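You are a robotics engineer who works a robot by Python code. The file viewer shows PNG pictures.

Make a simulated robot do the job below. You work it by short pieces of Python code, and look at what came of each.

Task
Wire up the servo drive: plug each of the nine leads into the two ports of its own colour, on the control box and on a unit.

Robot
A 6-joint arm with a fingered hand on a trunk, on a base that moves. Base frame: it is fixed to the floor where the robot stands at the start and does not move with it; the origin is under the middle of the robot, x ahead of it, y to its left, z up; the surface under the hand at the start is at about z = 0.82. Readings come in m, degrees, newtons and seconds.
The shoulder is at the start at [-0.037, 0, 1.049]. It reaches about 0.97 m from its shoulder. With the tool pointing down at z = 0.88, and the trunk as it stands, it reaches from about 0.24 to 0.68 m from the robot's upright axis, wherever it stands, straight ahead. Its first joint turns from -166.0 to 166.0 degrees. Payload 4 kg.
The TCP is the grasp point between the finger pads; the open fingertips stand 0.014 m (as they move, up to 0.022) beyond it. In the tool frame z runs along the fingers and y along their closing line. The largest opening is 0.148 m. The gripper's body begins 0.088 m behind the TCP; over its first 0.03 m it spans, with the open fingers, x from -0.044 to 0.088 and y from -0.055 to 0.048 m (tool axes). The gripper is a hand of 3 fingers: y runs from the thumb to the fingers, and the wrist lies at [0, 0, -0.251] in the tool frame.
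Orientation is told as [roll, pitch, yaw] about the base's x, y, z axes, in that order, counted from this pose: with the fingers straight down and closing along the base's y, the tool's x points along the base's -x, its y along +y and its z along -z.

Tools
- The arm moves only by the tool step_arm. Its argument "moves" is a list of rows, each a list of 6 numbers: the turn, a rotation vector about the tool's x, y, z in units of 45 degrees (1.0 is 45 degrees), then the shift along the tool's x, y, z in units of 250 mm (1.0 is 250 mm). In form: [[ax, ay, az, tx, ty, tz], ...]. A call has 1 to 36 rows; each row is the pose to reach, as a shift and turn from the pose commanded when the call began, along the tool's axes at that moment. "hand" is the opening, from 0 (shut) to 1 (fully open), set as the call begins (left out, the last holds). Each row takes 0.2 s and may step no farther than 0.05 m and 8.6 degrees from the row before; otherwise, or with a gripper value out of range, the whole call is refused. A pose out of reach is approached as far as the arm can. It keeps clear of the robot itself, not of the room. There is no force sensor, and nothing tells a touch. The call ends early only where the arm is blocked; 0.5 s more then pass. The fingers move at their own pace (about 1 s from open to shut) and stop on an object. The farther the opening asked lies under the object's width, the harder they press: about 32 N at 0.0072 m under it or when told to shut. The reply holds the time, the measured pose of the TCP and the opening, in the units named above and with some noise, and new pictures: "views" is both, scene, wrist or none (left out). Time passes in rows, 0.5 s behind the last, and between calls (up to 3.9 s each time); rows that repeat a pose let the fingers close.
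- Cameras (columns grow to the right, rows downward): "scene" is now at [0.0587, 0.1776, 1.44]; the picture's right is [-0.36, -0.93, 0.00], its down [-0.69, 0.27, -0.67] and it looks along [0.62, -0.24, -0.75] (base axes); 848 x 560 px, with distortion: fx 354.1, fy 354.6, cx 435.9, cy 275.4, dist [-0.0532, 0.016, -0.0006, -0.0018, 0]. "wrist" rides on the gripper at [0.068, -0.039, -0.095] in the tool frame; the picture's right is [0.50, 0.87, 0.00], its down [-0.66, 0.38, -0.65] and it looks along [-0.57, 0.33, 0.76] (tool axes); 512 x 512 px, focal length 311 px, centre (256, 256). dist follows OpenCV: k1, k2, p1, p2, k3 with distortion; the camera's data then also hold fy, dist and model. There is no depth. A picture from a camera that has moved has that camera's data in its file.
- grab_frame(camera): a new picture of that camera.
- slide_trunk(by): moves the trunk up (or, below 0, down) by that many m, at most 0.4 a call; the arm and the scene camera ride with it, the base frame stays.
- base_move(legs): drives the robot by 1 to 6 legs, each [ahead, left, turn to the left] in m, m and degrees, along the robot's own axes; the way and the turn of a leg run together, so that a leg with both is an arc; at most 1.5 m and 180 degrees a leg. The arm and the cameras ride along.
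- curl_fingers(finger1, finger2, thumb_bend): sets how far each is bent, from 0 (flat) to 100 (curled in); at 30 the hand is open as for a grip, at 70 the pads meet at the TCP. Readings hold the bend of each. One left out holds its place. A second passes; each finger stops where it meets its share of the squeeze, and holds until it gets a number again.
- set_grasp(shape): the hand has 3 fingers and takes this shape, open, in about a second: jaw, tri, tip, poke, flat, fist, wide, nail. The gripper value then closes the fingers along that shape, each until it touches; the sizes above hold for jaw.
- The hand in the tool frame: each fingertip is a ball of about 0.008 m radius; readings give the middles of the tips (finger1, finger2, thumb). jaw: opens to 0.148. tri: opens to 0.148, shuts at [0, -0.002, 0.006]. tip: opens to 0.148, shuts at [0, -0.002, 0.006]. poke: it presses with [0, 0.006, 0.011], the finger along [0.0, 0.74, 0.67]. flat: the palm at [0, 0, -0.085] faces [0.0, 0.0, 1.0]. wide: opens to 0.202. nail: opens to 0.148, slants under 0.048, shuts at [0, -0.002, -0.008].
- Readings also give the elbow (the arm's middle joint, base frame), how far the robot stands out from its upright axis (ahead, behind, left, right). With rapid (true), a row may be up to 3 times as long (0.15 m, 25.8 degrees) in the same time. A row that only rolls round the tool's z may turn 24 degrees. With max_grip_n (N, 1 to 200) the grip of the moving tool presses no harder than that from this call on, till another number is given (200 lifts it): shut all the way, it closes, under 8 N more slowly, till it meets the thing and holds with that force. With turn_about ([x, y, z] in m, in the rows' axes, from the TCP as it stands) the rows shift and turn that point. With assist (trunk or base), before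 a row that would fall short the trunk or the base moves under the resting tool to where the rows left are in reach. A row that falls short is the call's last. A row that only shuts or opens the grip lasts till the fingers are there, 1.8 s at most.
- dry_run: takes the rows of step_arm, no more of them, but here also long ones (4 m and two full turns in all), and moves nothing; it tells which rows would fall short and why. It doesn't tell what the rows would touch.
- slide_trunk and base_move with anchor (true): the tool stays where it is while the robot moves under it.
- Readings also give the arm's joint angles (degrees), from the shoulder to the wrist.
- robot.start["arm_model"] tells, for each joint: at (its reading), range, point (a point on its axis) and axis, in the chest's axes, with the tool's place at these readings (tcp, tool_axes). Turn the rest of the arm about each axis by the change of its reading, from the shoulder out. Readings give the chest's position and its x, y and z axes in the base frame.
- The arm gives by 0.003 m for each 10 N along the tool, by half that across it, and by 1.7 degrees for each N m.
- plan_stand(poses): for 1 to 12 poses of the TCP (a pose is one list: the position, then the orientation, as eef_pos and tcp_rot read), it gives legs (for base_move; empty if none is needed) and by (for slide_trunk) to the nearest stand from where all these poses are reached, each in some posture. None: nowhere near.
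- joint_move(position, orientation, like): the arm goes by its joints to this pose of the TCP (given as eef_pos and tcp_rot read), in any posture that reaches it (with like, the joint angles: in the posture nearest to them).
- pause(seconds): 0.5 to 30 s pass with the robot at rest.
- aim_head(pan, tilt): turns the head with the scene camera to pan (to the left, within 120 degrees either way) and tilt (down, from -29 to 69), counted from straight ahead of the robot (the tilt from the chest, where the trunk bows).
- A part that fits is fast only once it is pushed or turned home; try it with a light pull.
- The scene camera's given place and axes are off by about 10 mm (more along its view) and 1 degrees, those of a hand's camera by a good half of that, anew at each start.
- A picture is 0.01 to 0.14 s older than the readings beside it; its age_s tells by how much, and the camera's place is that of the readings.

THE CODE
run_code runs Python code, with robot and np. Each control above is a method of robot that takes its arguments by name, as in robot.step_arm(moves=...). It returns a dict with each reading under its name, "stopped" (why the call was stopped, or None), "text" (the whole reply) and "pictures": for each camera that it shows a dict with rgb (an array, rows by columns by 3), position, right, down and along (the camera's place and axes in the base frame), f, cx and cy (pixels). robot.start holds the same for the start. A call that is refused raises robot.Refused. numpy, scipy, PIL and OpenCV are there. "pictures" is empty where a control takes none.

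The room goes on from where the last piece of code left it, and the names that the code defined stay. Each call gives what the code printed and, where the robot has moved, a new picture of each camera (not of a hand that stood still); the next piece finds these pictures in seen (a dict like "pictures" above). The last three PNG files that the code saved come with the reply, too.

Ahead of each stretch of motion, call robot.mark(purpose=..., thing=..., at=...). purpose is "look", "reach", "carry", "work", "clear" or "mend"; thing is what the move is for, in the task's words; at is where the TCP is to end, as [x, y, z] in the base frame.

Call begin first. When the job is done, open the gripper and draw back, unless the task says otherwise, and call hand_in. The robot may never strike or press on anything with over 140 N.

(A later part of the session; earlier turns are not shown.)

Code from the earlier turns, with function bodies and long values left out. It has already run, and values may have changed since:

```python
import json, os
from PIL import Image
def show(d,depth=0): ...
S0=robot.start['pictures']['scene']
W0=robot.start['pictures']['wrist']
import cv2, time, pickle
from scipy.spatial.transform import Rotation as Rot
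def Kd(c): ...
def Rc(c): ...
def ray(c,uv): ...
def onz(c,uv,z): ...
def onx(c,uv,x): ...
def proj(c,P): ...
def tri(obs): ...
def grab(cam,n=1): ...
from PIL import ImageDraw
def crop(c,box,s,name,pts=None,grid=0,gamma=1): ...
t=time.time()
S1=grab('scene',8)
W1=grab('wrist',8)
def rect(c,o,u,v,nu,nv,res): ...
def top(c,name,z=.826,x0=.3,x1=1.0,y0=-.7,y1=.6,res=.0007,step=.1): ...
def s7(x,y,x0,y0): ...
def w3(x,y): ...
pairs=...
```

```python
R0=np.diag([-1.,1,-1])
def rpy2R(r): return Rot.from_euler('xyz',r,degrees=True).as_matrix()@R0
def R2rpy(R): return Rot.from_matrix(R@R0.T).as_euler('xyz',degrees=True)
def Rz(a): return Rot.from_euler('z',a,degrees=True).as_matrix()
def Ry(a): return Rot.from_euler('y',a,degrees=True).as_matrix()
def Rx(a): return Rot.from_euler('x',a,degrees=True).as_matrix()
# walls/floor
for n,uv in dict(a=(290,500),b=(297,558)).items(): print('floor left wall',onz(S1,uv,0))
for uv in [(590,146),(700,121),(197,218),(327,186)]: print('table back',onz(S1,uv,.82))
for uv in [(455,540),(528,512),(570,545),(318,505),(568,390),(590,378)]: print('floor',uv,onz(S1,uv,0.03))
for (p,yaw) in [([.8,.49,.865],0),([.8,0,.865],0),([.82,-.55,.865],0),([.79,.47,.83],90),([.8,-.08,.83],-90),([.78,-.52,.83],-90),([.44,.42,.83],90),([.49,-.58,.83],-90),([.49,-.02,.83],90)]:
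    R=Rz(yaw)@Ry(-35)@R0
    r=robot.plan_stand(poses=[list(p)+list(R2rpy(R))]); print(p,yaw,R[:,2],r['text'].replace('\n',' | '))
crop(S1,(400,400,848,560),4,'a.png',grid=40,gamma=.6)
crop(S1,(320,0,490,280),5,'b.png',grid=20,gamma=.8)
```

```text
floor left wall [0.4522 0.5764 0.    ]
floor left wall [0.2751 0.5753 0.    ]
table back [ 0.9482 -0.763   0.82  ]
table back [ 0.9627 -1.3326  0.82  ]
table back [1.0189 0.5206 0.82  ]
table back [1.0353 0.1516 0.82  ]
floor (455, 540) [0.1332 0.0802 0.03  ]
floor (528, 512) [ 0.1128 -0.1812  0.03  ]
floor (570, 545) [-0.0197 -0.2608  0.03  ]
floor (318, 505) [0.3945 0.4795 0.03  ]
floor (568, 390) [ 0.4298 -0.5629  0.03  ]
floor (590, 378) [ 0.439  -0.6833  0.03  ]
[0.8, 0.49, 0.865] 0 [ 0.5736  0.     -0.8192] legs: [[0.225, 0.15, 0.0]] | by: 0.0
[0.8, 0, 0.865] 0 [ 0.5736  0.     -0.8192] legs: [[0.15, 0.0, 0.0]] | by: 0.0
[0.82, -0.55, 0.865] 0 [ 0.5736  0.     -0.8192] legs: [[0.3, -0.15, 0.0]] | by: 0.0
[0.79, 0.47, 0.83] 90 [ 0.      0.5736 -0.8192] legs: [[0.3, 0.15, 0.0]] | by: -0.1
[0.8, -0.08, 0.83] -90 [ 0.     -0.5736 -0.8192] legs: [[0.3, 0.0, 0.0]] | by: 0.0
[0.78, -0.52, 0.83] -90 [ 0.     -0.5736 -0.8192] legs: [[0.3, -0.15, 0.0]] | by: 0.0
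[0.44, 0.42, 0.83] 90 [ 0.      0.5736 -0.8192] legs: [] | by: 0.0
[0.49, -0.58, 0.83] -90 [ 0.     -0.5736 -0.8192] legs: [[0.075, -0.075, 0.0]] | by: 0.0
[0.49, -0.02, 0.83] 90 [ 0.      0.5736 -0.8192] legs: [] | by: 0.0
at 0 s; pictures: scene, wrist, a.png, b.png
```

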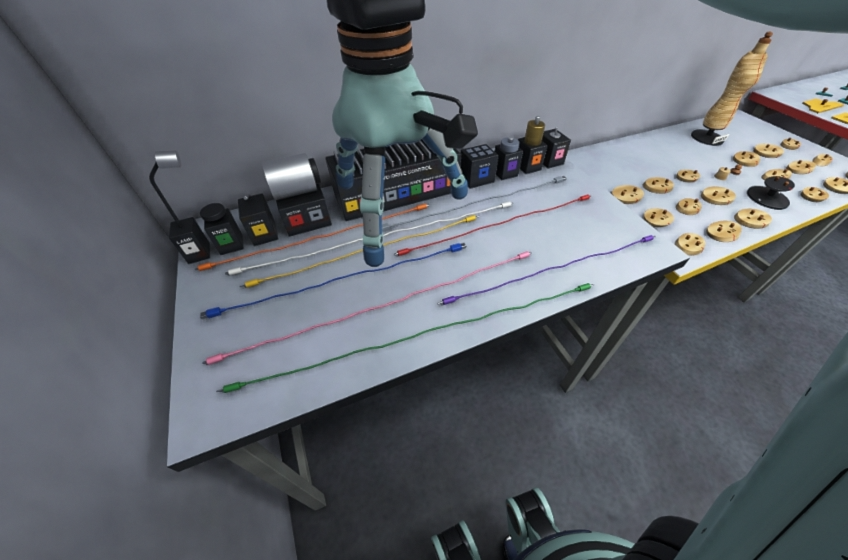

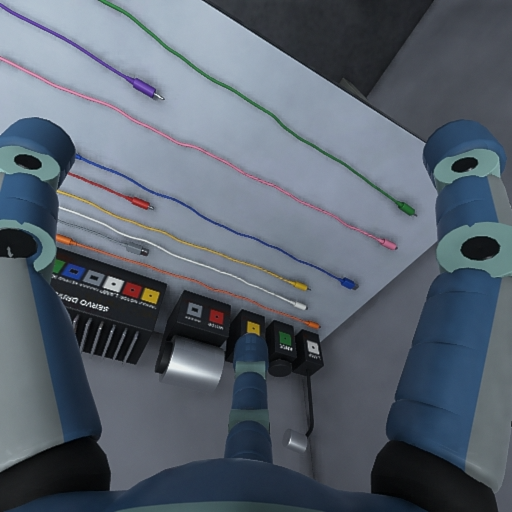

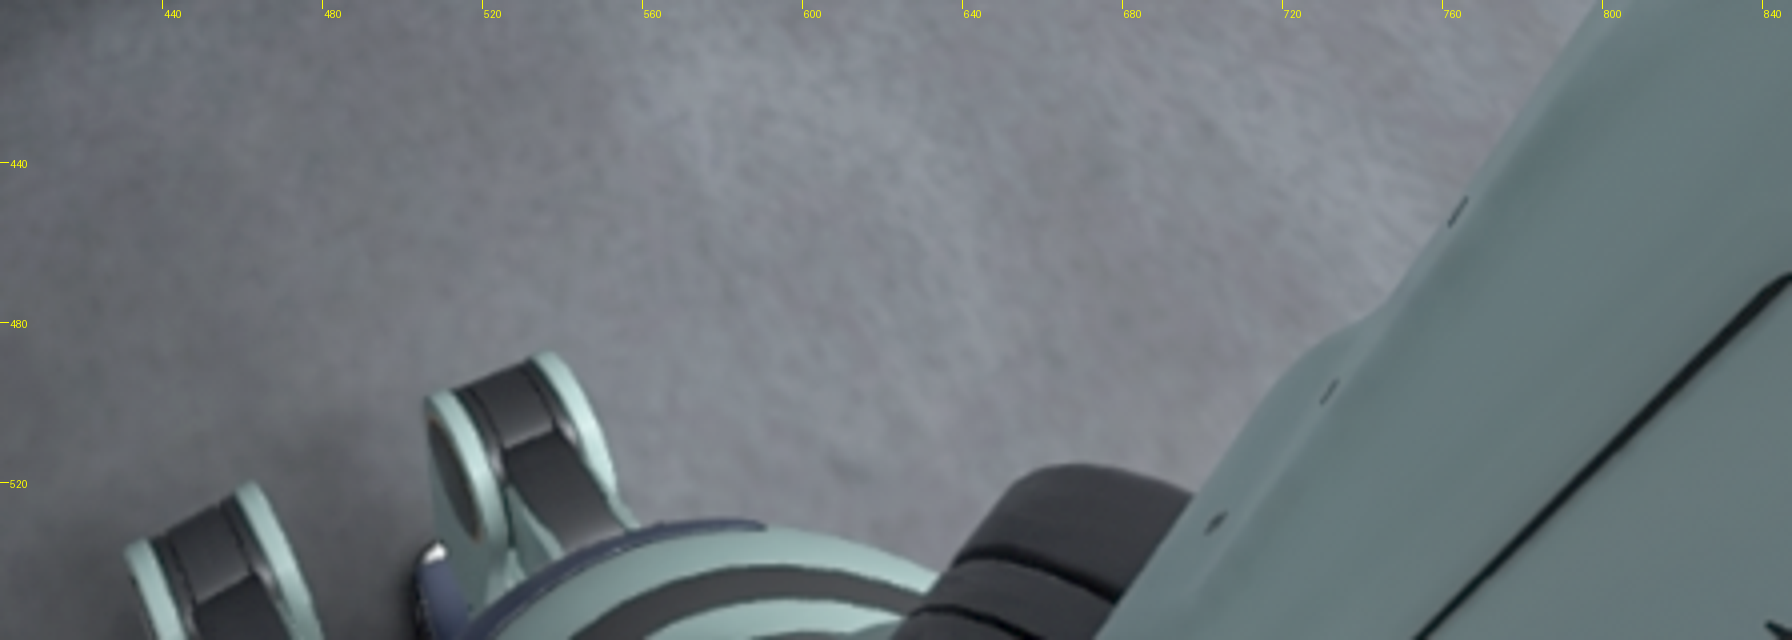

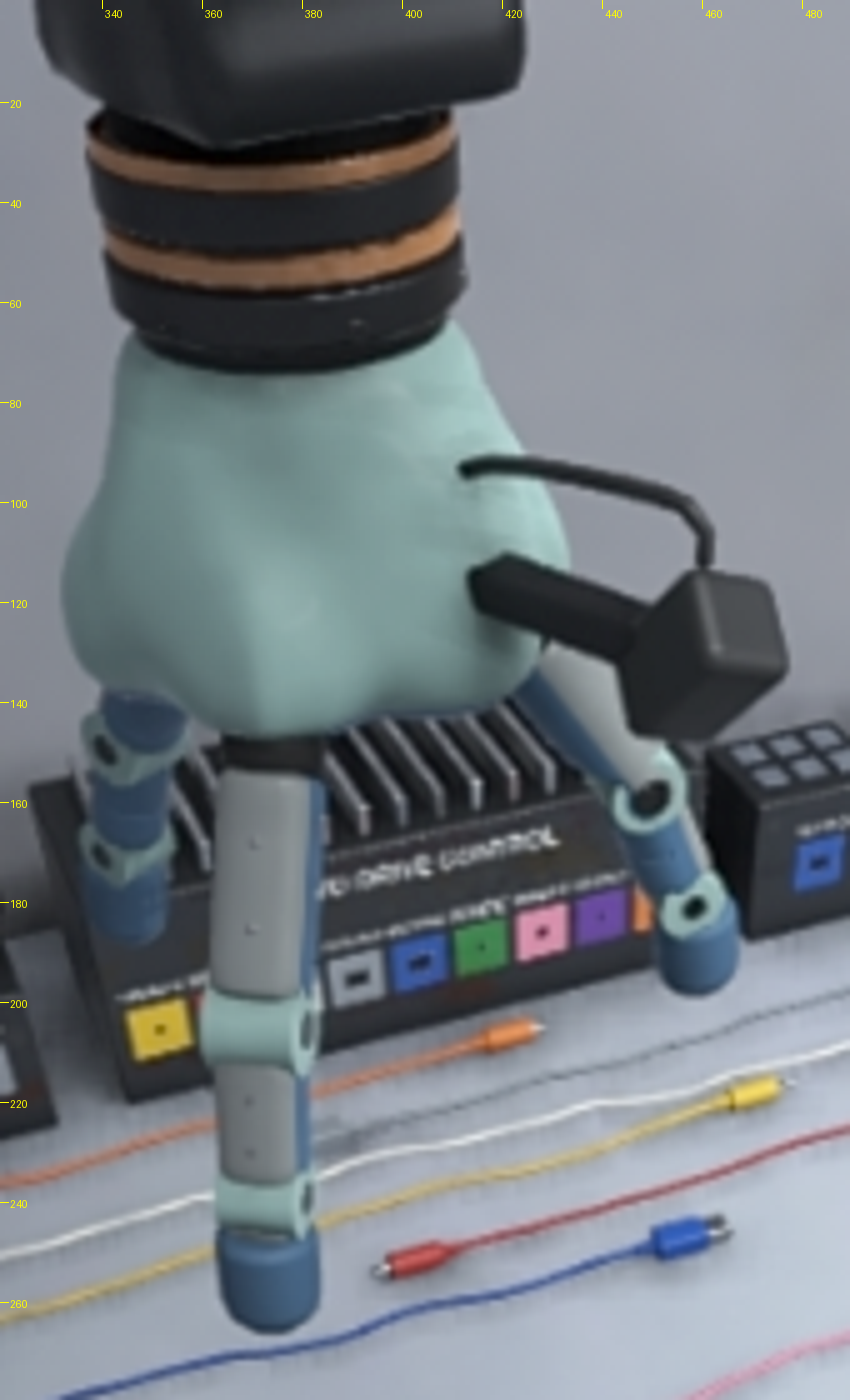

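```python
from scipy.optimize import least_squares
AM=robot.start['arm_model']
JI=[0,1,3,4,5,6]
Q0=np.array(AM['at'])[JI];JP=np.array(AM['point'])[JI];JA=np.array(AM['axis'])[JI];JA/=np.linalg.norm(JA,axis=1)[:,None];JR=np.array(AM['range'])[JI]
def orth(M):
    u,s,vt=np.linalg.svd(M); return u@vt
T0=np.array(AM['tcp']);TA=orth(np.array(AM['tool_axes']).T)
def fk(q,ch):
    R=np.eye(3);t=np.zeros(3)
    for i in range(6):
        Ri=Rot.from_rotvec(JA[i]*np.radians(q[i]-Q0[i])).as_matrix()
        t=t+R@(JP[i]-Ri@JP[i]);R=R@Ri
    return ch[0]+ch[1]@(R@T0+t),ch[1]@R@TA
def chest(r): return np.array(r['chest position']),orth(np.array(r['chest axes']).T)
def ik(p,R,ch,q0):
    def f(q):
        a,B=fk(q,ch);return np.r_[a-p,.25*Rot.from_matrix(B@R.T).as_rotvec()]
    s=least_squares(f,np.clip(q0,JR[:,0]+.1,JR[:,1]-.1),bounds=(JR[:,0],JR[:,1]),x_scale=50,xtol=1e-9)
    return s.x,np.linalg.norm(s.fun)
ch0=chest(robot.start);print(fk(Q0,ch0))
for stand in [(.17,.08,-.15),(.2,.05,-.18)]:
  ch=(ch0[0]+stand,ch0[1]);print(stand)
  for flip in (0,1):
    for (p,yaw) in [([.79,.48,.865],0),([.8,.19,.865],0),([.8,0,.865],0),([.8,-.175,.865],0),([.81,-.47,.865],0),([.755,.04,.83],90),([.73,.4,.83],90),([.76,-.29,.83],-90),([.79,-.08,.83],-90)]:
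        R=Rz(yaw)@Ry(-32)@R0@Rz(180*flip)
        q,e=ik(np.array(p),R,ch,np.array([0,20,80,0,40,-90+180*flip-yaw*.8]));print(flip,p,yaw,q.round(0),round(e,4))
```

```text
(array([0.3977, 0.0931, 1.1663]), array([[-1.    ,  0.0006,  0.0005],
       [ 0.0006,  1.    ,  0.0001],
       [-0.0005,  0.0001, -1.    ]]))
(0.17, 0.08, -0.15)
0 [0.79, 0.48, 0.865] 0 [-40.  42.  51. -31.  56. -40.] 0.0
0 [0.8, 0.19, 0.865] 0 [-13.  20.  87. -16.  32. -67.] 0.0
0 [0.8, 0, 0.865] 0 [   9.   19.   89.   12.   31. -107.] 0.0
0 [0.8, -0.175, 0.865] 0 [  27.   28.   75.   28.   42. -133.] 0.0
0 [0.81, -0.47, 0.865] 0 [  47.   65.   12.   31.   66. -138.] 0.0504
0 [0.755, 0.04, 0.83] 90 [  14.   66.    2.   35.  114. -172.] 0.0756
0 [0.73, 0.4, 0.83] 90 [ -19.   36.   65.   29.   62. -172.] 0.0103
0 [0.76, -0.29, 0.83] -90 [ 22.  44.  50. -28.  67. -12.] 0.0
0 [0.79, -0.08, 0.83] -90 [  3.  41.  56. -33.  75.   7.] 0.0
1 [0.79, 0.48, 0.865] 0 [-40.  42.  51. -31.  56. 140.] 0.0
1 [0.8, 0.19, 0.865] 0 [-13.  20.  87. -16.  32. 113.] 0.0
1 [0.8, 0, 0.865] 0 [ 9. 19. 89. 12. 31. 73.] 0.0
1 [0.8, -0.175, 0.865] 0 [27. 28. 75. 28. 42. 47.] 0.0
1 [0.81, -0.47, 0.865] 0 [47. 65. 12. 31. 66. 42.] 0.0504
1 [0.755, 0.04, 0.83] 90 [ 17.  39.  60.  34.  83. -24.] 0.0
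1 [0.73, 0.4, 0.83] 90 [-18.  35.  67.  31.  61.   4.] 0.0
1 [0.76, -0.29, 0.83] -90 [ 22.  44.  50. -28.  67. 168.] 0.0
1 [0.79, -0.08, 0.83] -90 [  3.  67.   2. -32. 103. 172.] 0.0347
(0.2, 0.05, -0.18)
0 [0.79, 0.48, 0.865] 0 [-44.  41.  49. -32.  61. -38.] 0.0
0 [0.8, 0.19, 0.865] 0 [-17.  15.  90. -20.  35. -61.] 0.0
0 [0.8, 0, 0.865] 0 [   6.   13.   94.    8.   32. -102.] 0.0
0 [0.8, -0.175, 0.865] 0 [  26.   20.   83.   27.   41. -131.] 0.0
0 [0.81, -0.47, 0.865] 0 [  48.   61.   12.   31.   73. -137.] 0.0261
0 [0.755, 0.04, 0.83] 90 [  12.   64.    2.   35.  115. -172.] 0.0825
0 [0.73, 0.4, 0.83] 90 [ -22.   30.   71.   30.   60. -171.] 0.0
0 [0.76, -0.29, 0.83] -90 [ 21.  35.  63. -29.  64.  -9.] 0.0
0 [0.79, -0.08, 0.83] -90 [ -0.  33.  64. -33.  75.  10.] 0.0
1 [0.79, 0.48, 0.865] 0 [-44.  41.  49. -32.  61. 142.] 0.0
1 [0.8, 0.19, 0.865] 0 [-17.  15.  90. -20.  35. 119.] 0.0
1 [0.8, 0, 0.865] 0 [ 6. 12. 94.  8. 32. 78.] 0.0
1 [0.8, -0.175, 0.865] 0 [26. 20. 83. 27. 41. 49.] 0.0
1 [0.81, -0.47, 0.865] 0 [48. 61. 12. 31. 73. 43.] 0.0261
1 [0.755, 0.04, 0.83] 90 [ 15.  30.  70.  34.  80. -24.] 0.0
1 [0.73, 0.4, 0.83] 90 [-22.  30.  71.  30.  60.   9.] 0.0
1 [0.76, -0.29, 0.83] -90 [ 21.  35.  63. -29.  64. 171.] 0.0
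1 [0.79, -0.08, 0.83] -90 [  3.  40.  49. -26.  84. 172.] 0.055
at 0 s; pictures: none, as the robot has not moved
```

```python
VIEWS=[]
def snap(r,n=4,scene=True):
    v=dict(r={k:x for k,x in r.items() if k not in('pictures','text')},w=grab('wrist',n),s=grab('scene',n) if scene else None)
    VIEWS.append(v); pickle.dump(v,open('v%03d.pkl'%(len(VIEWS)-1),'wb')); return v
VIEWS.append(dict(r={k:x for k,x in robot.start.items() if k not in('pictures','text')},w=W1,s=S1))
robot.mark(purpose='reach',thing='grey lead',at=[0.565,0.173,1.0])
r=robot.base_move(legs=[[0.17,0.08,0]]);print(r['text']);v=snap(r)
r=robot.slide_trunk(by=-0.16);print(r['text']);v=snap(r)
for v in VIEWS: print(v['w']['position']-v['r']['eef_pos'],v['w']['along'],v['s']['position'],v['s']['along'])
Image.fromarray(VIEWS[1]['s']['rgb']).resize((1696,1120),Image.BICUBIC).save('a.png')
```

```text
clock: 2.0
eef_pos: [0.5653, 0.1716, 1.1664]
tcp_rot: [0.0, 0.0, -0.5]
finger_gap: 0.1479
shape: jaw
bend: [30.0, 30.0, 30.0]
fingertips: [[0.0711, 0.0415, 0.0058], [-0.0715, 0.0412, 0.0065], [-0.0002, -0.0815, 0.0059]]
joint angles: [-14.4, -1.1, 0.0, 86.4, -2.6, 84.6, -75.6]
elbow: [0.2303, 0.0896, 1.4101]
trunk travel left (down, up): [-0.2, 0.117]
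robot x, y, heading: [0.1659, 0.0788, -0.2]
stands out: [0.479, 0.309, 0.356, 0.26]
chest position: [0.1017, 0.0817, 1.054]
chest axes: [[0.9839, -0.0056, -0.1787], [0.0057, 1.0, 0.0001], [0.1787, -0.0011, 0.9839]]
head pan, tilt: [-21.4, 48.2]
clock: 4.5
eef_pos: [0.5657, 0.1715, 1.0083]
tcp_rot: [0.0, -0.1, -0.5]
finger_gap: 0.1479
shape: jaw
bend: [30.0, 30.0, 30.0]
fingertips: [[0.0711, 0.0415, 0.0058], [-0.0715, 0.0412, 0.0065], [-0.0002, -0.0815, 0.0059]]
joint angles: [-16.4, -7.2, 0.0, 89.1, -3.9, 84.8, -73.6]
elbow: [0.2285, 0.0775, 1.2515]
trunk travel left (down, up): [-0.04, 0.277]
robot x, y, heading: [0.1661, 0.079, -0.2]
stands out: [0.48, 0.313, 0.356, 0.26]
chest position: [0.121, 0.0806, 0.8918]
chest axes: [[0.971, -0.0056, -0.2391], [0.0057, 1.0, 0.0], [0.2391, -0.0014, 0.971]]
head pan, tilt: [-21.4, 48.2]
[-0.0657 -0.0407  0.0945] [ 0.5668  0.3273 -0.756 ] [0.0587 0.1776 1.44  ] [ 0.6199 -0.2431 -0.746 ]
[-0.0667 -0.0381  0.0949] [ 0.5685  0.3231 -0.7565] [0.2282 0.2585 1.4401] [ 0.6187 -0.2466 -0.7459]
[-0.0667 -0.0389  0.0944] [ 0.5691  0.3246 -0.7555] [0.2688 0.2585 1.2743] [ 0.6186 -0.2466 -0.746 ]
at 5 s; pictures: scene, wrist, a.png
```

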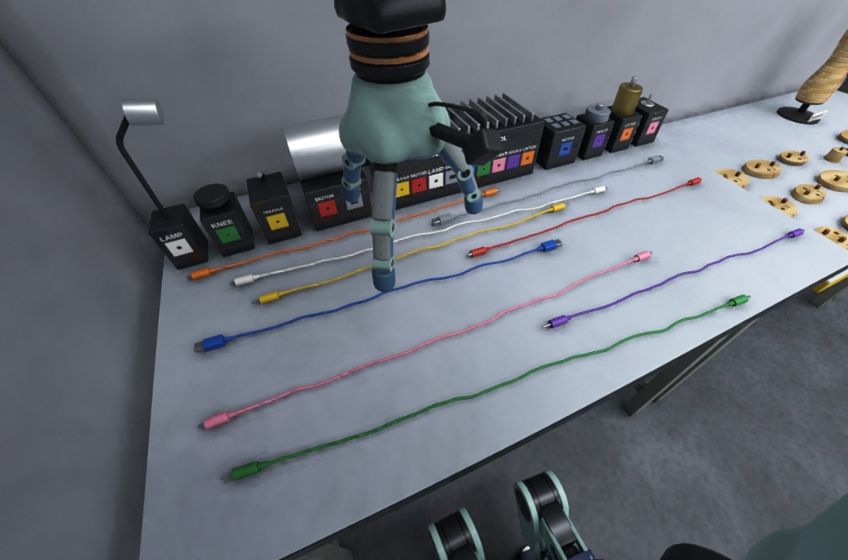

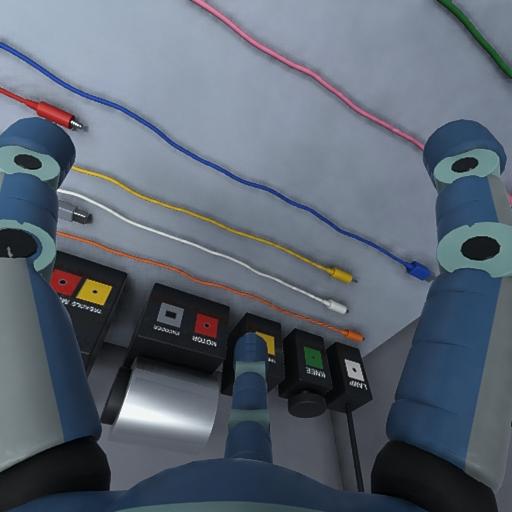

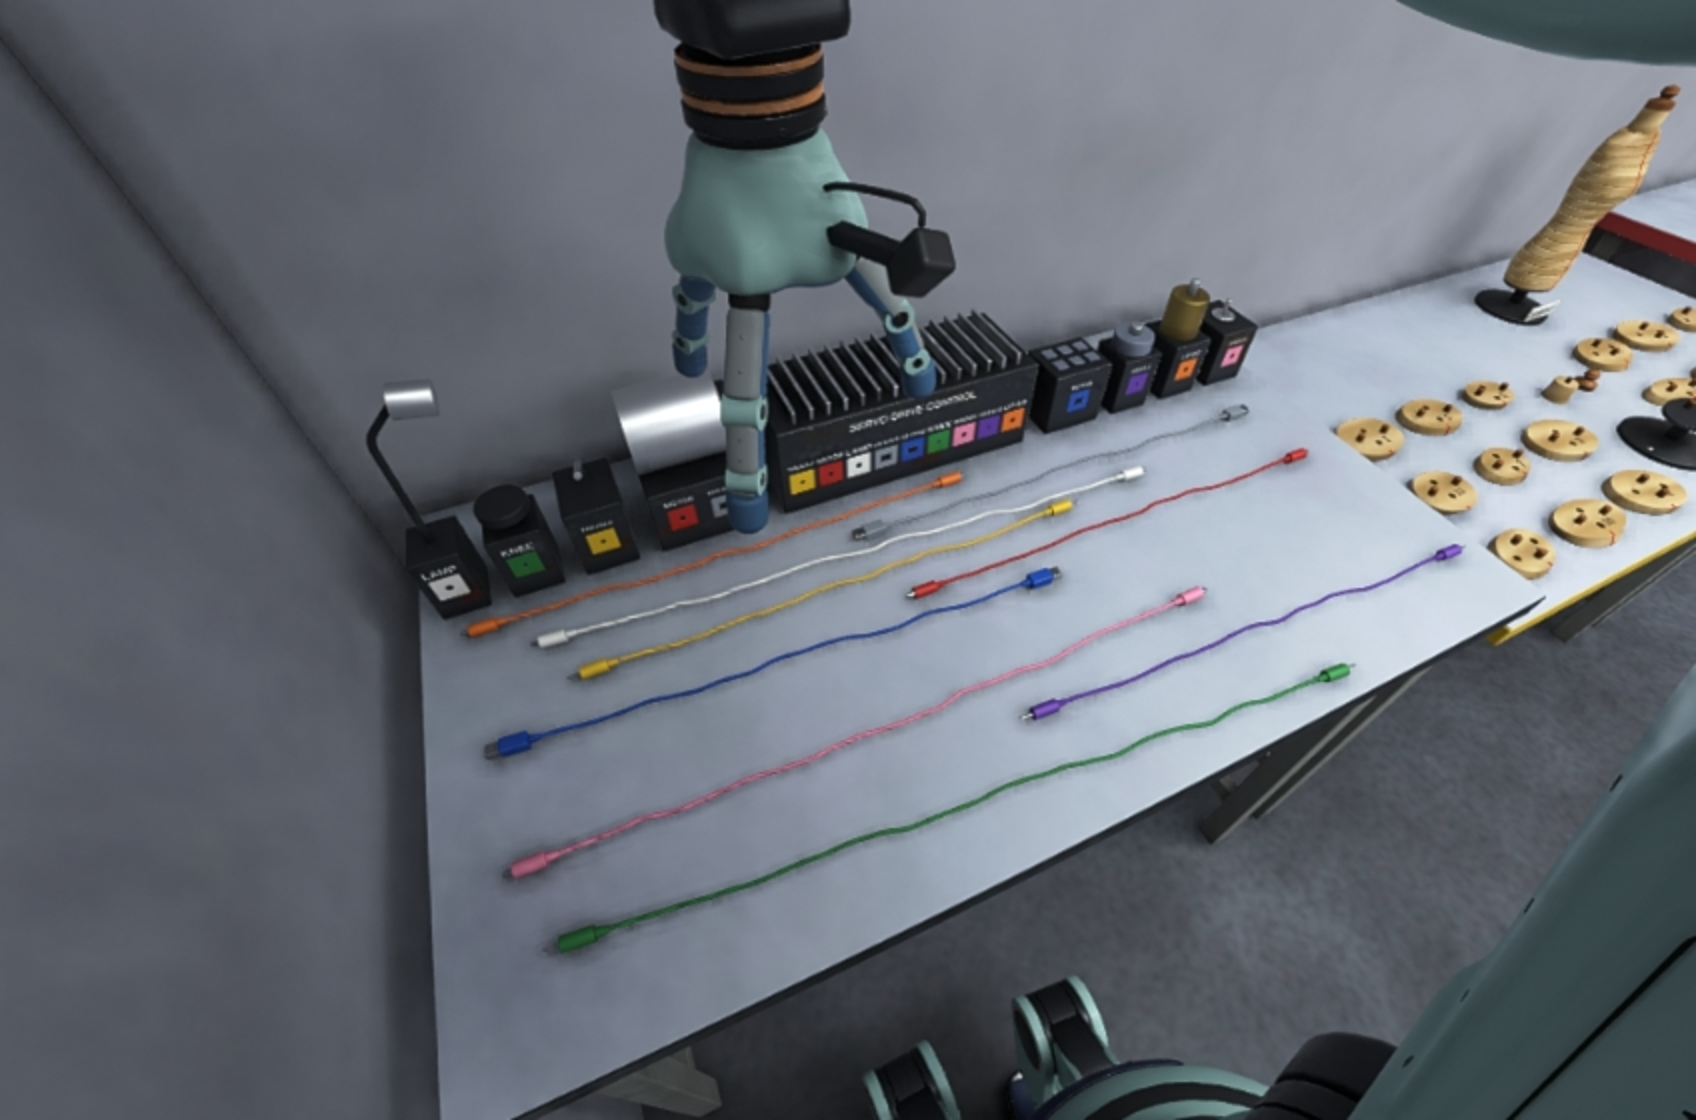

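```python
crop(VIEWS[1]['w'],(0,0,512,512),3,'a.png',grid=50)
crop(VIEWS[2]['w'],(0,0,512,512),3,'b.png',grid=50)
crop(VIEWS[2]['s'],(380,60,720,270),5,'c.png',grid=20)
```

```text
at 5 s; pictures: a.png, b.png, c.png
```

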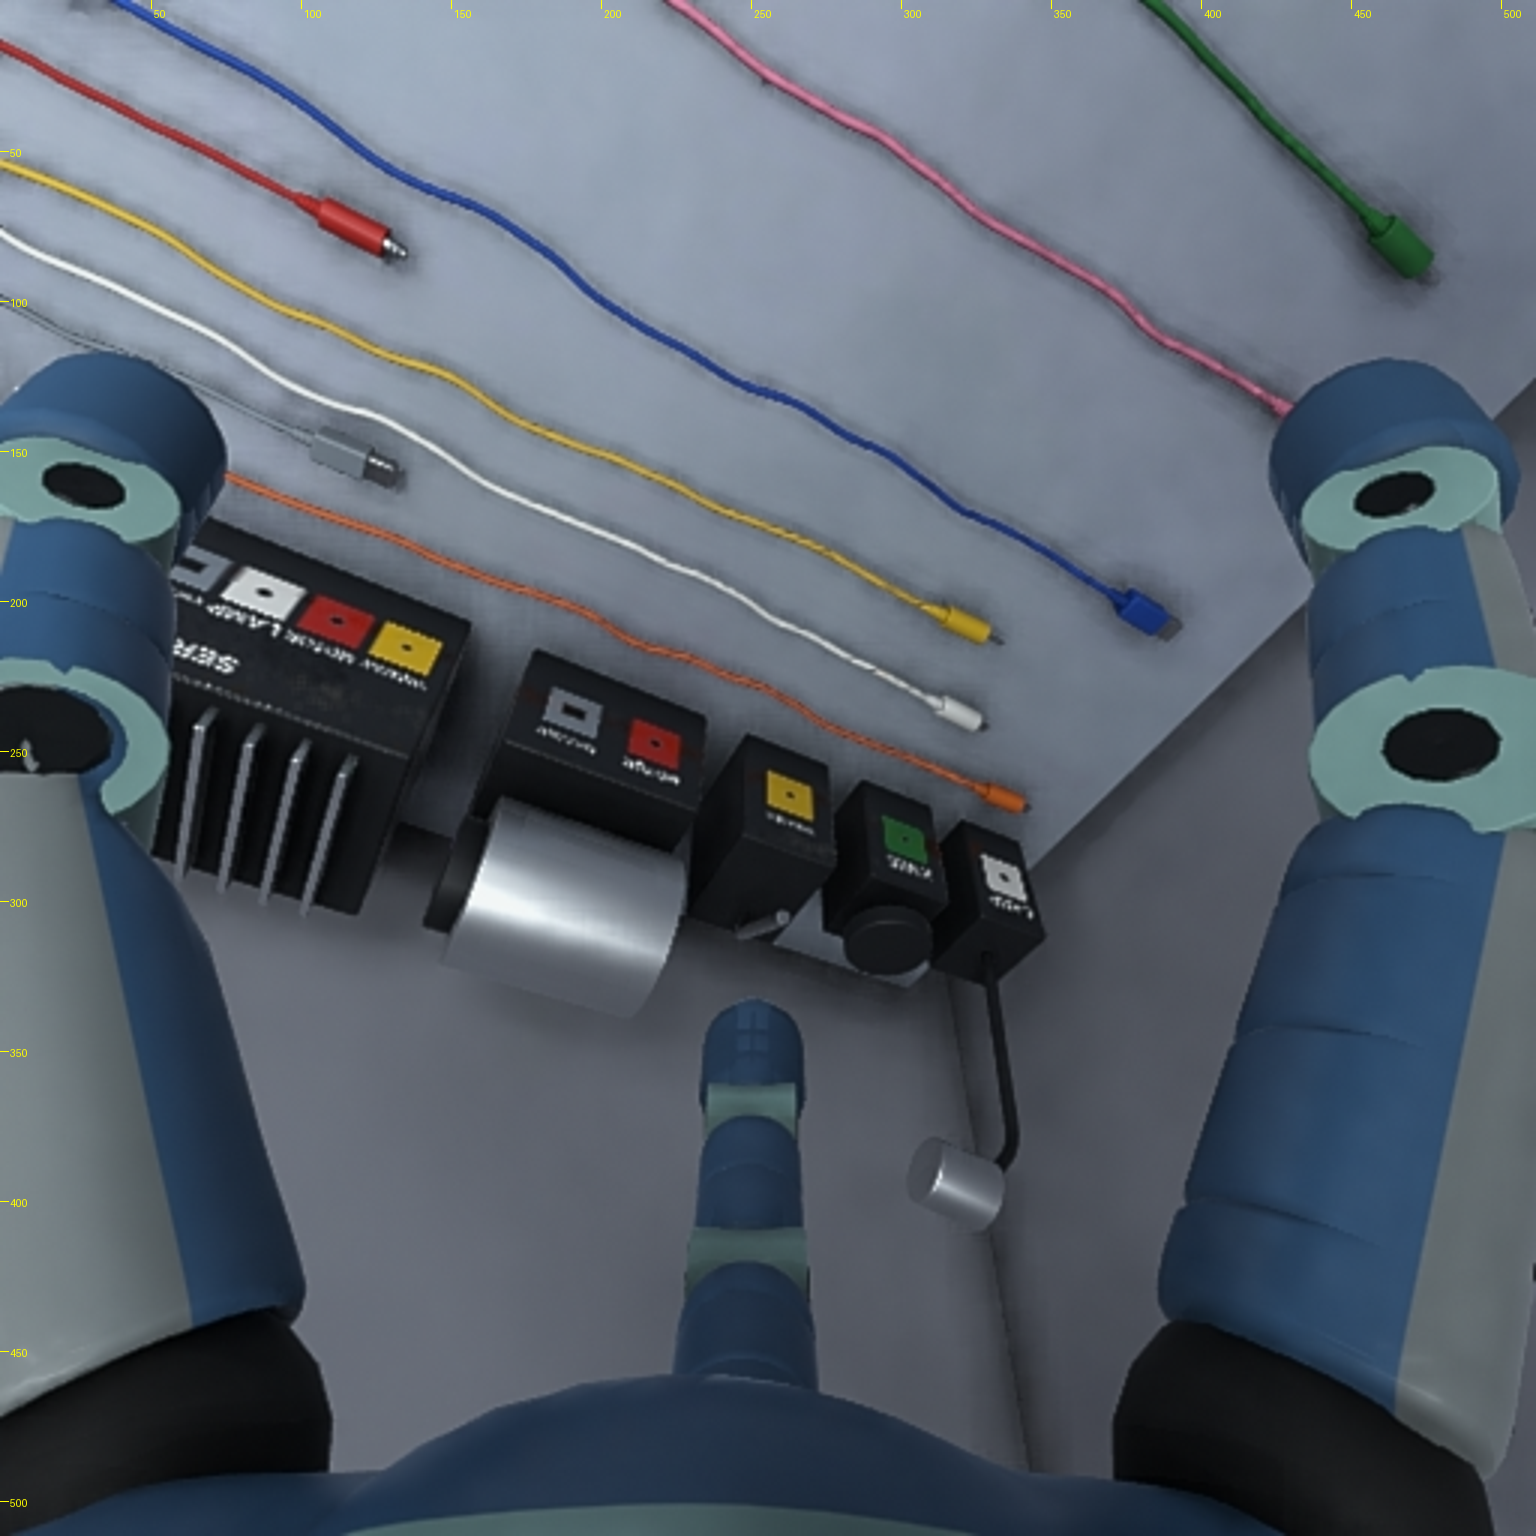

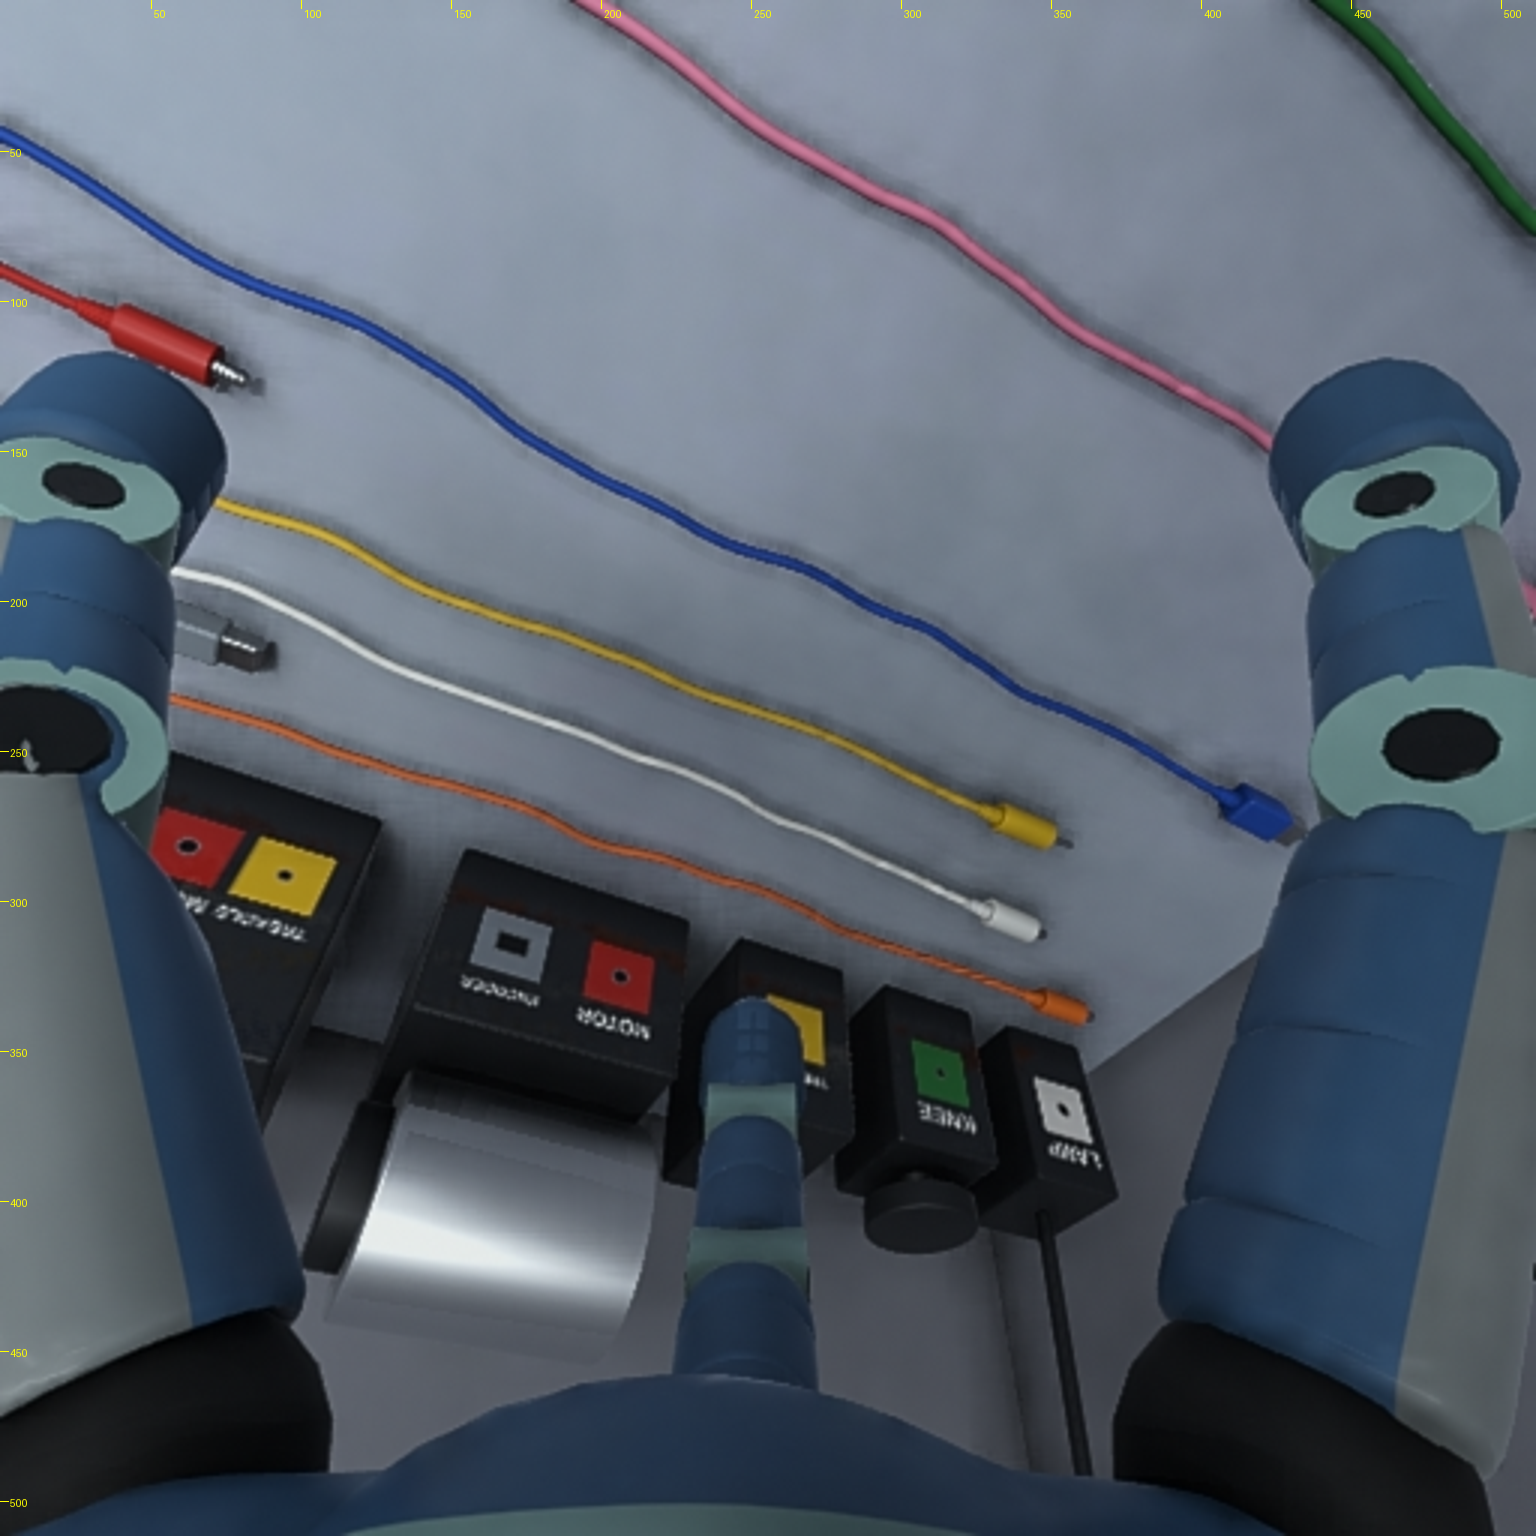

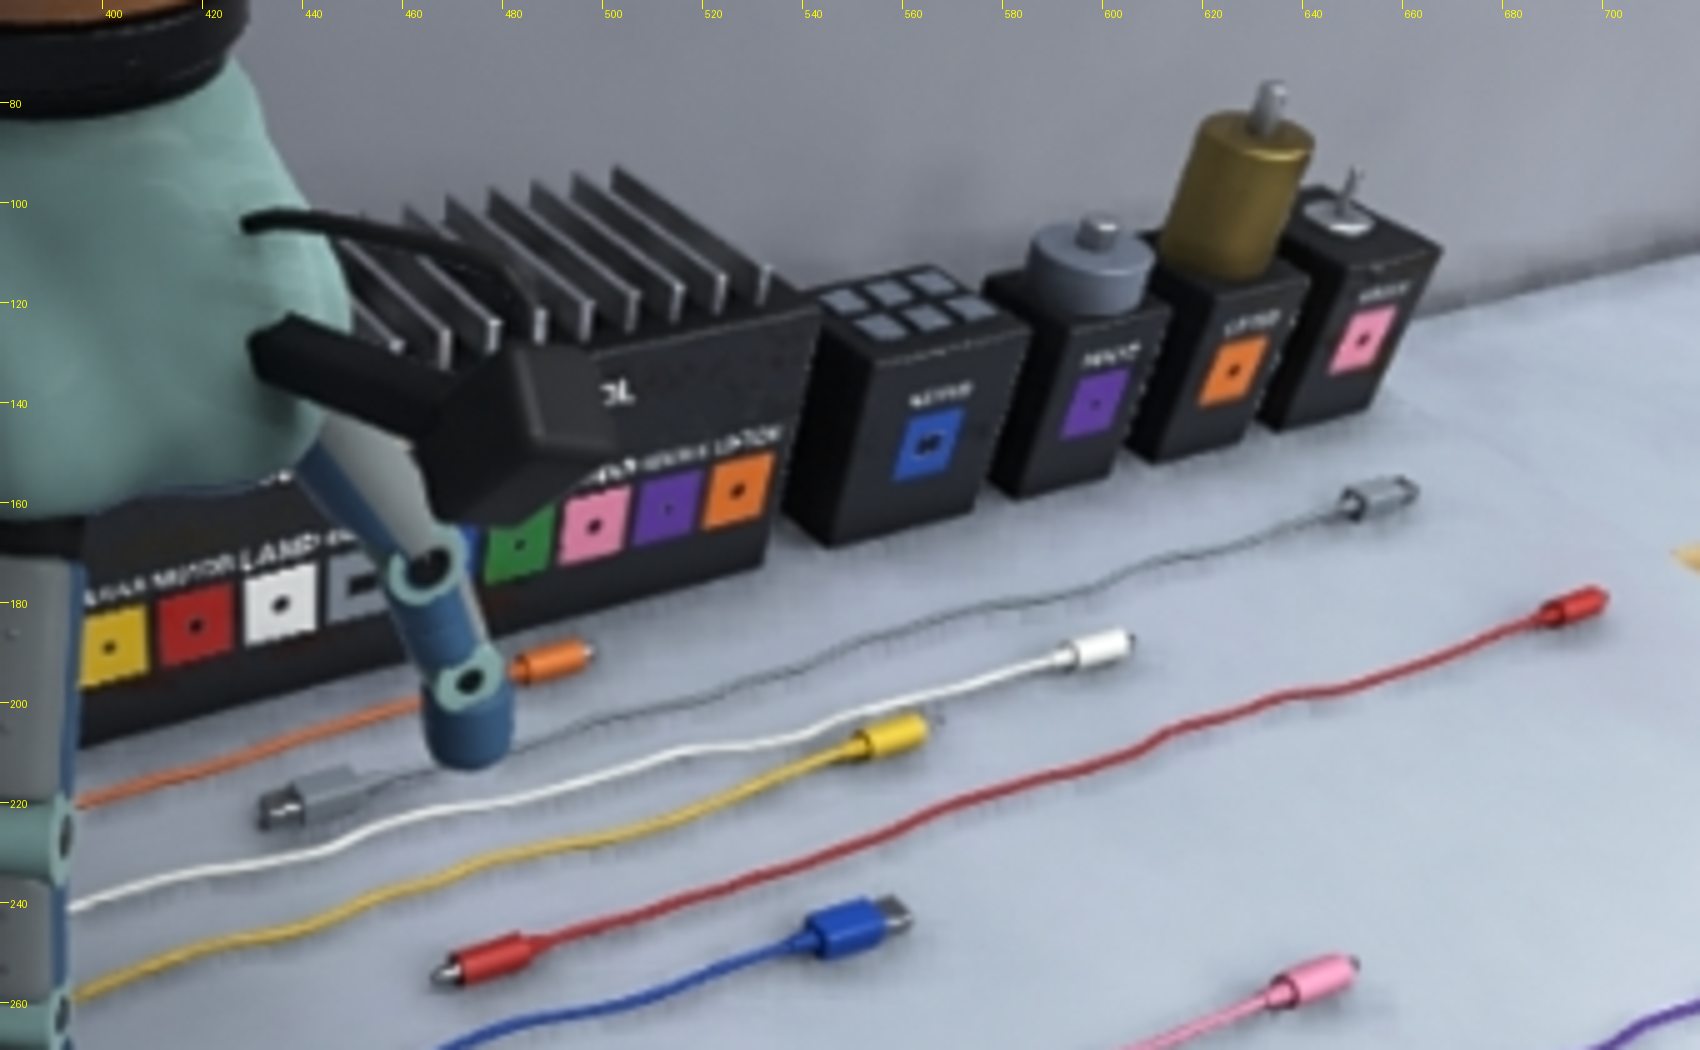

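```python
def s5(x,y,x0,y0): return np.array([x/5+x0-.5,y/5+y0-.5])
def s2(x,y): return np.array([x/2-.5,y/2-.5])
OBS=[]
def add(vi,cam,conv,d):
    for k,p in d.items(): OBS.append((vi,cam,k,conv(*p),1.0))
add(0,'s',lambda x,y:s7(x,y,160,140),dict(Uwhite=(208,757),Ugreen=(449,694),Uyellow=(699,628),Ured=(954,562),Ugrey=(1092,525),Cyellow=(1344,461),Cgrey=(1620,389),Lorange=(310,888),Lwhite=(520,919),Lyellow=(642,1003),b_lampL=(198,866),b_motL=(903,673),b_motR=(1200,594),b_ctlL=(1300,565)))
add(0,'s',lambda x,y:s7(x,y,380,110),dict(Cblue=(168,577),Cgreen=(254,556),Cpink=(339,535),Cpurple=(422,514),Ublue=(727,438),Upurple=(927,389),Uorange=(1096,347),Upink=(1259,308),Lred=(162,993),Rorange=(295,677),Rwhite=(888,663),Ryellow=(640,759),Rred=(1435,612),Rblue=(532,963),Rpink=(1012,1015)))
add(0,'w',w3,dict(Uwhite=(939,1041),Ugreen=(856,1015),Uyellow=(760,985),Ured=(650,950),Ugrey=(584,929),Cyellow=(451,887),Cred=(397,870),Cwhite=(341,851),Cgrey=(283,832),Cblue=(222,812),Lorange=(940,974),Lwhite=(902,915),Lyellow=(903,857),Lred=(421,610),Lpurple=(433,263),Lgreen=(1221,626),Lpink=(1169,734),Lblue=(1046,850),b_motL=(692,914),b_motR=(555,872),b_ctlL=(500,850)))
add(1,'s',s2,dict(Uwhite=(449.5,587.5),Ugreen=(525,564.5),Uyellow=(603,541),Ured=(682,517.5),Cyellow=(802,482),Cred=(831,473),Cwhite=(859,464.5),Cgrey=(886,456.5),Cblue=(912.5,448.5),Cgreen=(938.5,441),Cpink=(964,433.5),Cpurple=(988.5,426),Corange=(1012.5,419),Ublue=(1077.5,400.5),Upurple=(1136,383.5),Uorange=(1185,369),Upink=(1232,355.5),Lorange=(482,628),Lwhite=(552,638),Lyellow=(594,670),Lblue=(514,743),Lpink=(529,866),Lgreen=(577,939),Lred=(926,589),Lpurple=(1044,709),Rorange=(949,479),Rwhite=(1132,473),Ryellow=(1060,508),Rred=(1296,456),Rblue=(1041,578),Rpink=(1191,597)))
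add(1,'w',w3,dict(Uwhite=(1004,877),Ugreen=(905,839),Uyellow=(790,795),Ured=(655,743),Ugrey=(573,711),Cyellow=(406,647),Cred=(337,621),Cwhite=(263,592),Lorange=(1007,797),Lwhite=(961,713),Lyellow=(967,624),Lblue=(1143,612),Lred=(354,227),Lgreen=(1401,246),b_motL=(706,717),b_motR=(536,648),b_ctlL=(471,623)))
add(2,'w',w3,dict(Uwhite=(1063,1109),Ugreen=(940,1072),Ured=(620,976),Ugrey=(512,943),Cyellow=(285,875),Cred=(188,846),Lorange=(1065,1006),Lwhite=(1012,920),Lyellow=(1025,826),Lblue=(1258,812),Lred=(167,345),b_motL=(689,921),b_motR=(466,848),b_ctlL=(382,821)))
add(2,'s',lambda x,y:s5(x,y,380,60),dict(Cyellow=(109,647),Cred=(196,625),Cwhite=(281,604),Cgreen=(519,544),Cpink=(594,526),Cpurple=(668,508),Corange=(738,490),Ublue=(929,443),Upurple=(1095,403),Uorange=(1233,371),Upink=(1362,340),Lred=(494,959),Rorange=(555,661),Rwhite=(1101,649),Ryellow=(896,736),Rred=(1577,606),Rblue=(845,928),Rpink=(1320,979)))
add(2,'s',lambda x,y:np.array([x-.5,y-.5]),dict(Uwhite=(179,247),Ugreen=(228,233),Uyellow=(277,221),Ured=(328,208),Lorange=(200,273),Lwhite=(245,280),Lyellow=(269,298),Lblue=(213,343),Lpink=(215,421),Lgreen=(245,471),Lpurple=(559,321)))
CAL=dict(w=np.zeros(6),s=np.zeros(6))
def cal(c,d):
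    c=dict(c);R=Rc(c);c['position']=np.array(c['position'])+R@d[:3]
    R=R@Rot.from_rotvec(d[3:]).as_matrix();c['right'],c['down'],c['along']=R.T;return c
names=sorted({o[2] for o in OBS});P0={}
for n in names:
    o=[o for o in OBS if o[2]==n][-1];P0[n]=onz(VIEWS[o[0]][o[1]],o[3],.86 if n[0] in'UC' else .825)
def res(x):
    cw,cs=x[:6],x[6:12];P=dict(zip(names,x[15:].reshape(-1,3)));zt,zp,zl=x[12:15]
    cams={(vi,k):cal(VIEWS[vi][k],cw if k=='w' else cs) for vi in range(3) for k in'ws'}
    r=[(proj(cams[o[0],o[1]],P[o[2]])-o[3])/(.35 if o[2][0] in'UC' else .6) for o in OBS]
    r+=[cw[:3]/.004,cw[3:]/.01,cs[:3]/.008,cs[3:]/.017]
    r.append([(P[n][2]-{'U':zp,'C':zp,'L':zl,'R':zl,'b':zt}[n[0]])/.0007 for n in names])
    return np.concatenate(r)
s=least_squares(res,np.r_[np.zeros(12),.82,.86,.827,np.ravel([P0[n] for n in names])],loss='soft_l1',x_scale=.01)
x=s.x;sd=np.sqrt(np.diag(np.linalg.inv(s.jac.T@s.jac)))
print(x[:15],sd[:15],np.sqrt(np.mean(s.fun**2)),sep='\n')
PT=dict(zip(names,x[15:].reshape(-1,3)));CAL=dict(w=x[:6],s=x[6:12])
for n in names: print(n,PT[n])
rr=s.fun[:2*len(OBS)].reshape(-1,2)
for vi in range(3):
    for k in 'ws':
        m=[i for i,o in enumerate(OBS) if o[0]==vi and o[1]==k];print(vi,k,rr[m].mean(0),rr[m].std(0))
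```

```text
[ 0.0002  0.001  -0.0019 -0.008   0.0009 -0.0093  0.0006  0.0031  0.0336 -0.0052  0.0014 -0.0068  0.8185  0.861   0.8233]
[0.0037 0.0038 0.0045 0.0011 0.0012 0.0015 0.0039 0.0039 0.0046 0.0012 0.0011 0.0013 0.0048 0.0043 0.0044]
0.5897019766963546
Cblue [ 0.8337 -0.0353  0.8609]
Cgreen [ 0.8358 -0.0702  0.8609]
Cgrey [ 0.832  -0.0003  0.861 ]
Corange [ 0.8415 -0.1758  0.8609]
Cpink [ 0.8374 -0.1053  0.8609]
Cpurple [ 0.8391 -0.1404  0.861 ]
Cred [0.8291 0.0696 0.861 ]
Cwhite [0.8304 0.0345 0.8609]
Cyellow [0.8272 0.1045 0.8609]
Lblue [0.6316 0.4441 0.8231]
Lgreen [0.4468 0.409  0.8227]
Lorange [0.7775 0.4676 0.8237]
Lpink [0.5157 0.4401 0.8233]
Lpurple [ 0.4895 -0.022   0.8233]
Lred [0.6608 0.0243 0.8232]
Lwhite [0.7375 0.4005 0.8234]
Lyellow [0.6862 0.3653 0.8231]
Rblue [ 0.6292 -0.0984  0.8233]
Rorange [ 0.8062 -0.0751  0.8233]
Rpink [ 0.5478 -0.2389  0.8233]
Rred [ 0.6856 -0.5186  0.8233]
Rwhite [ 0.7339 -0.2941  0.8233]
Ryellow [ 0.7142 -0.1778  0.8233]
Ublue [ 0.8458 -0.2753  0.8611]
Ugreen [0.8124 0.4089 0.8612]
Ugrey [0.8226 0.195  0.8611]
Uorange [ 0.8545 -0.4553  0.861 ]
Upink [ 0.8588 -0.5413  0.8609]
Upurple [ 0.8504 -0.3703  0.8611]
Ured [0.8205 0.2432 0.8611]
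Uwhite [0.8083 0.4831 0.8614]
Uyellow [0.8167 0.3292 0.8609]
b_ctlL [0.8275 0.1283 0.8184]
b_lampL [0.808  0.5064 0.8185]
b_motL [0.8202 0.2728 0.8185]
b_motR [0.8253 0.1658 0.8186]
0 w [0.0811 0.1968] [0.4593 0.6164]
0 s [-0.0226 -0.1726] [0.2548 0.3548]
1 w [-0.0646 -0.0152] [0.6247 0.3126]
1 s [0.2218 0.3642] [0.5958 0.5731]
2 w [-0.0848 -0.147 ] [0.5371 0.2864]
2 s [-0.228  -0.0444] [0.6908 0.7693]
at 5 s; pictures: none, as the robot has not moved
```

```python
def CW(v): return cal(v['w'],CAL['w'])
def CS(v): return cal(v['s'],CAL['s'])
def patch(c,p,yaw=0,half=(.04,.025),res=.0002,tick=.005):
    u=Rz(yaw)@[1,0,0];w=Rz(yaw)@[0,-1,0]
    im=Image.fromarray(rect(c,np.array(p)-u*half[0]-w*half[1],u,w,int(2*half[0]/res),int(2*half[1]/res),res));d=ImageDraw.Draw(im)
    for a in np.arange(-half[0],half[0],tick):
        for b in np.arange(-half[1],half[1],tick):
            X,Y=(a+half[0])/res,(b+half[1])/res;d.point([(X,Y),(X+1,Y),(X,Y+1),(X+1,Y+1)],fill=(255,0,255) if abs(a)>1e-6 and abs(b)>1e-6 else (0,255,255))
    return im
def tile(ims,n,name):
    w=max(i.size[0] for i in ims);h=max(i.size[1] for i in ims)
    T=Image.new('RGB',(w*min(n,len(ims)),h*((len(ims)+n-1)//n)))
    for k,i in enumerate(ims): T.paste(i,(k%n*w,k//n*h))
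    T.save(name)
PT['Lgrey']=onz(CW(VIEWS[1]),w3(340,450),.8235)
ims=[]
for vi,n in [(0,'Lpurple'),(1,'Lred'),(2,'Lred'),(1,'Lgrey'),(2,'Lgrey'),(1,'Lblue'),(2,'Lblue'),(2,'Lyellow'),(1,'Lgreen')]:
    ims.append(patch(CW(VIEWS[vi]),PT[n],90,res=.00015))
tile(ims,3,'a.png')
YAW=2.82;NF=Rz(YAW)@[1,0,0];TF=Rz(YAW)@[0,1,0]
def face(c,y0,y1,z0,z1,res,off=0):
    o=PT['Cgrey']*[1,1,0]+TF*y1+NF*off+[0,0,z1]
    im=Image.fromarray((255*(rect(c,o,-TF,[0,0,-1],int((y1-y0)/res),int((z1-z0)/res),res)/255)**.7).astype('u1'));d=ImageDraw.Draw(im)
    for z in np.arange(.82,z1,.02): d.line([0,(z1-z)/res,10,(z1-z)/res],fill=(255,255,0));d.text((12,(z1-z)/res-5),'%.2f'%z,fill=(255,255,0))
    for y in np.arange(np.ceil(y0*20)/20,y1,.05): d.line([(y1-y)/res,0,(y1-y)/res,10],fill=(255,255,0));d.text(((y1-y)/res,12),'%.2f'%y,fill=(255,255,0))
    return im
tile([face(CS(VIEWS[1]),-.6,.55,.8,1.1,.0006),face(CW(VIEWS[1]),-.6,.55,.8,1.1,.0006)],1,'b.png')
print('lamp head',tri([(CS(VIEWS[1]),s2(412,400)),(CW(VIEWS[1]),w3(957,1184)),(CW(VIEWS[0]),w3(886,1322)),(CS(VIEWS[2]),(143,112))]))
print('lever',tri([(CS(VIEWS[1]),s2(578,466)),(CW(VIEWS[1]),w3(783,917)),(CS(VIEWS[2]),(260,174))]))
print('fin',tri([(CS(VIEWS[1]),s2(789,408)),(CW(VIEWS[1]),w3(343,773))]))
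print('left wall',onz(CS(VIEWS[0]),(290,500),0),onz(CS(VIEWS[0]),(297,558),0),'table edge',onz(CS(VIEWS[0]),(168,466),.8185),onz(CS(VIEWS[0]),(687,262),.8185))
```

```text
lamp head (array([0.8388, 0.4334, 1.0563]), [array([-0.5, -0. ]), array([-0., -1.]), array([-0.2, -0.3]), array([-0.5, -1.2])])
lever (array([0.8256, 0.327 , 0.95  ]), [array([0.4, 3.2]), array([-1.2,  1.3]), array([-0.7, -2.4])])
fin (array([0.8286, 0.1084, 0.9612]), [array([1.5, 1.3]), array([0.8, 3. ])])
left wall [0.4509 0.5568 0.    ] [0.2778 0.5553 0.    ] table edge [0.3463 0.5054 0.8185] [ 0.3904 -0.6009  0.8185]
at 5 s; pictures: a.png, b.png
```

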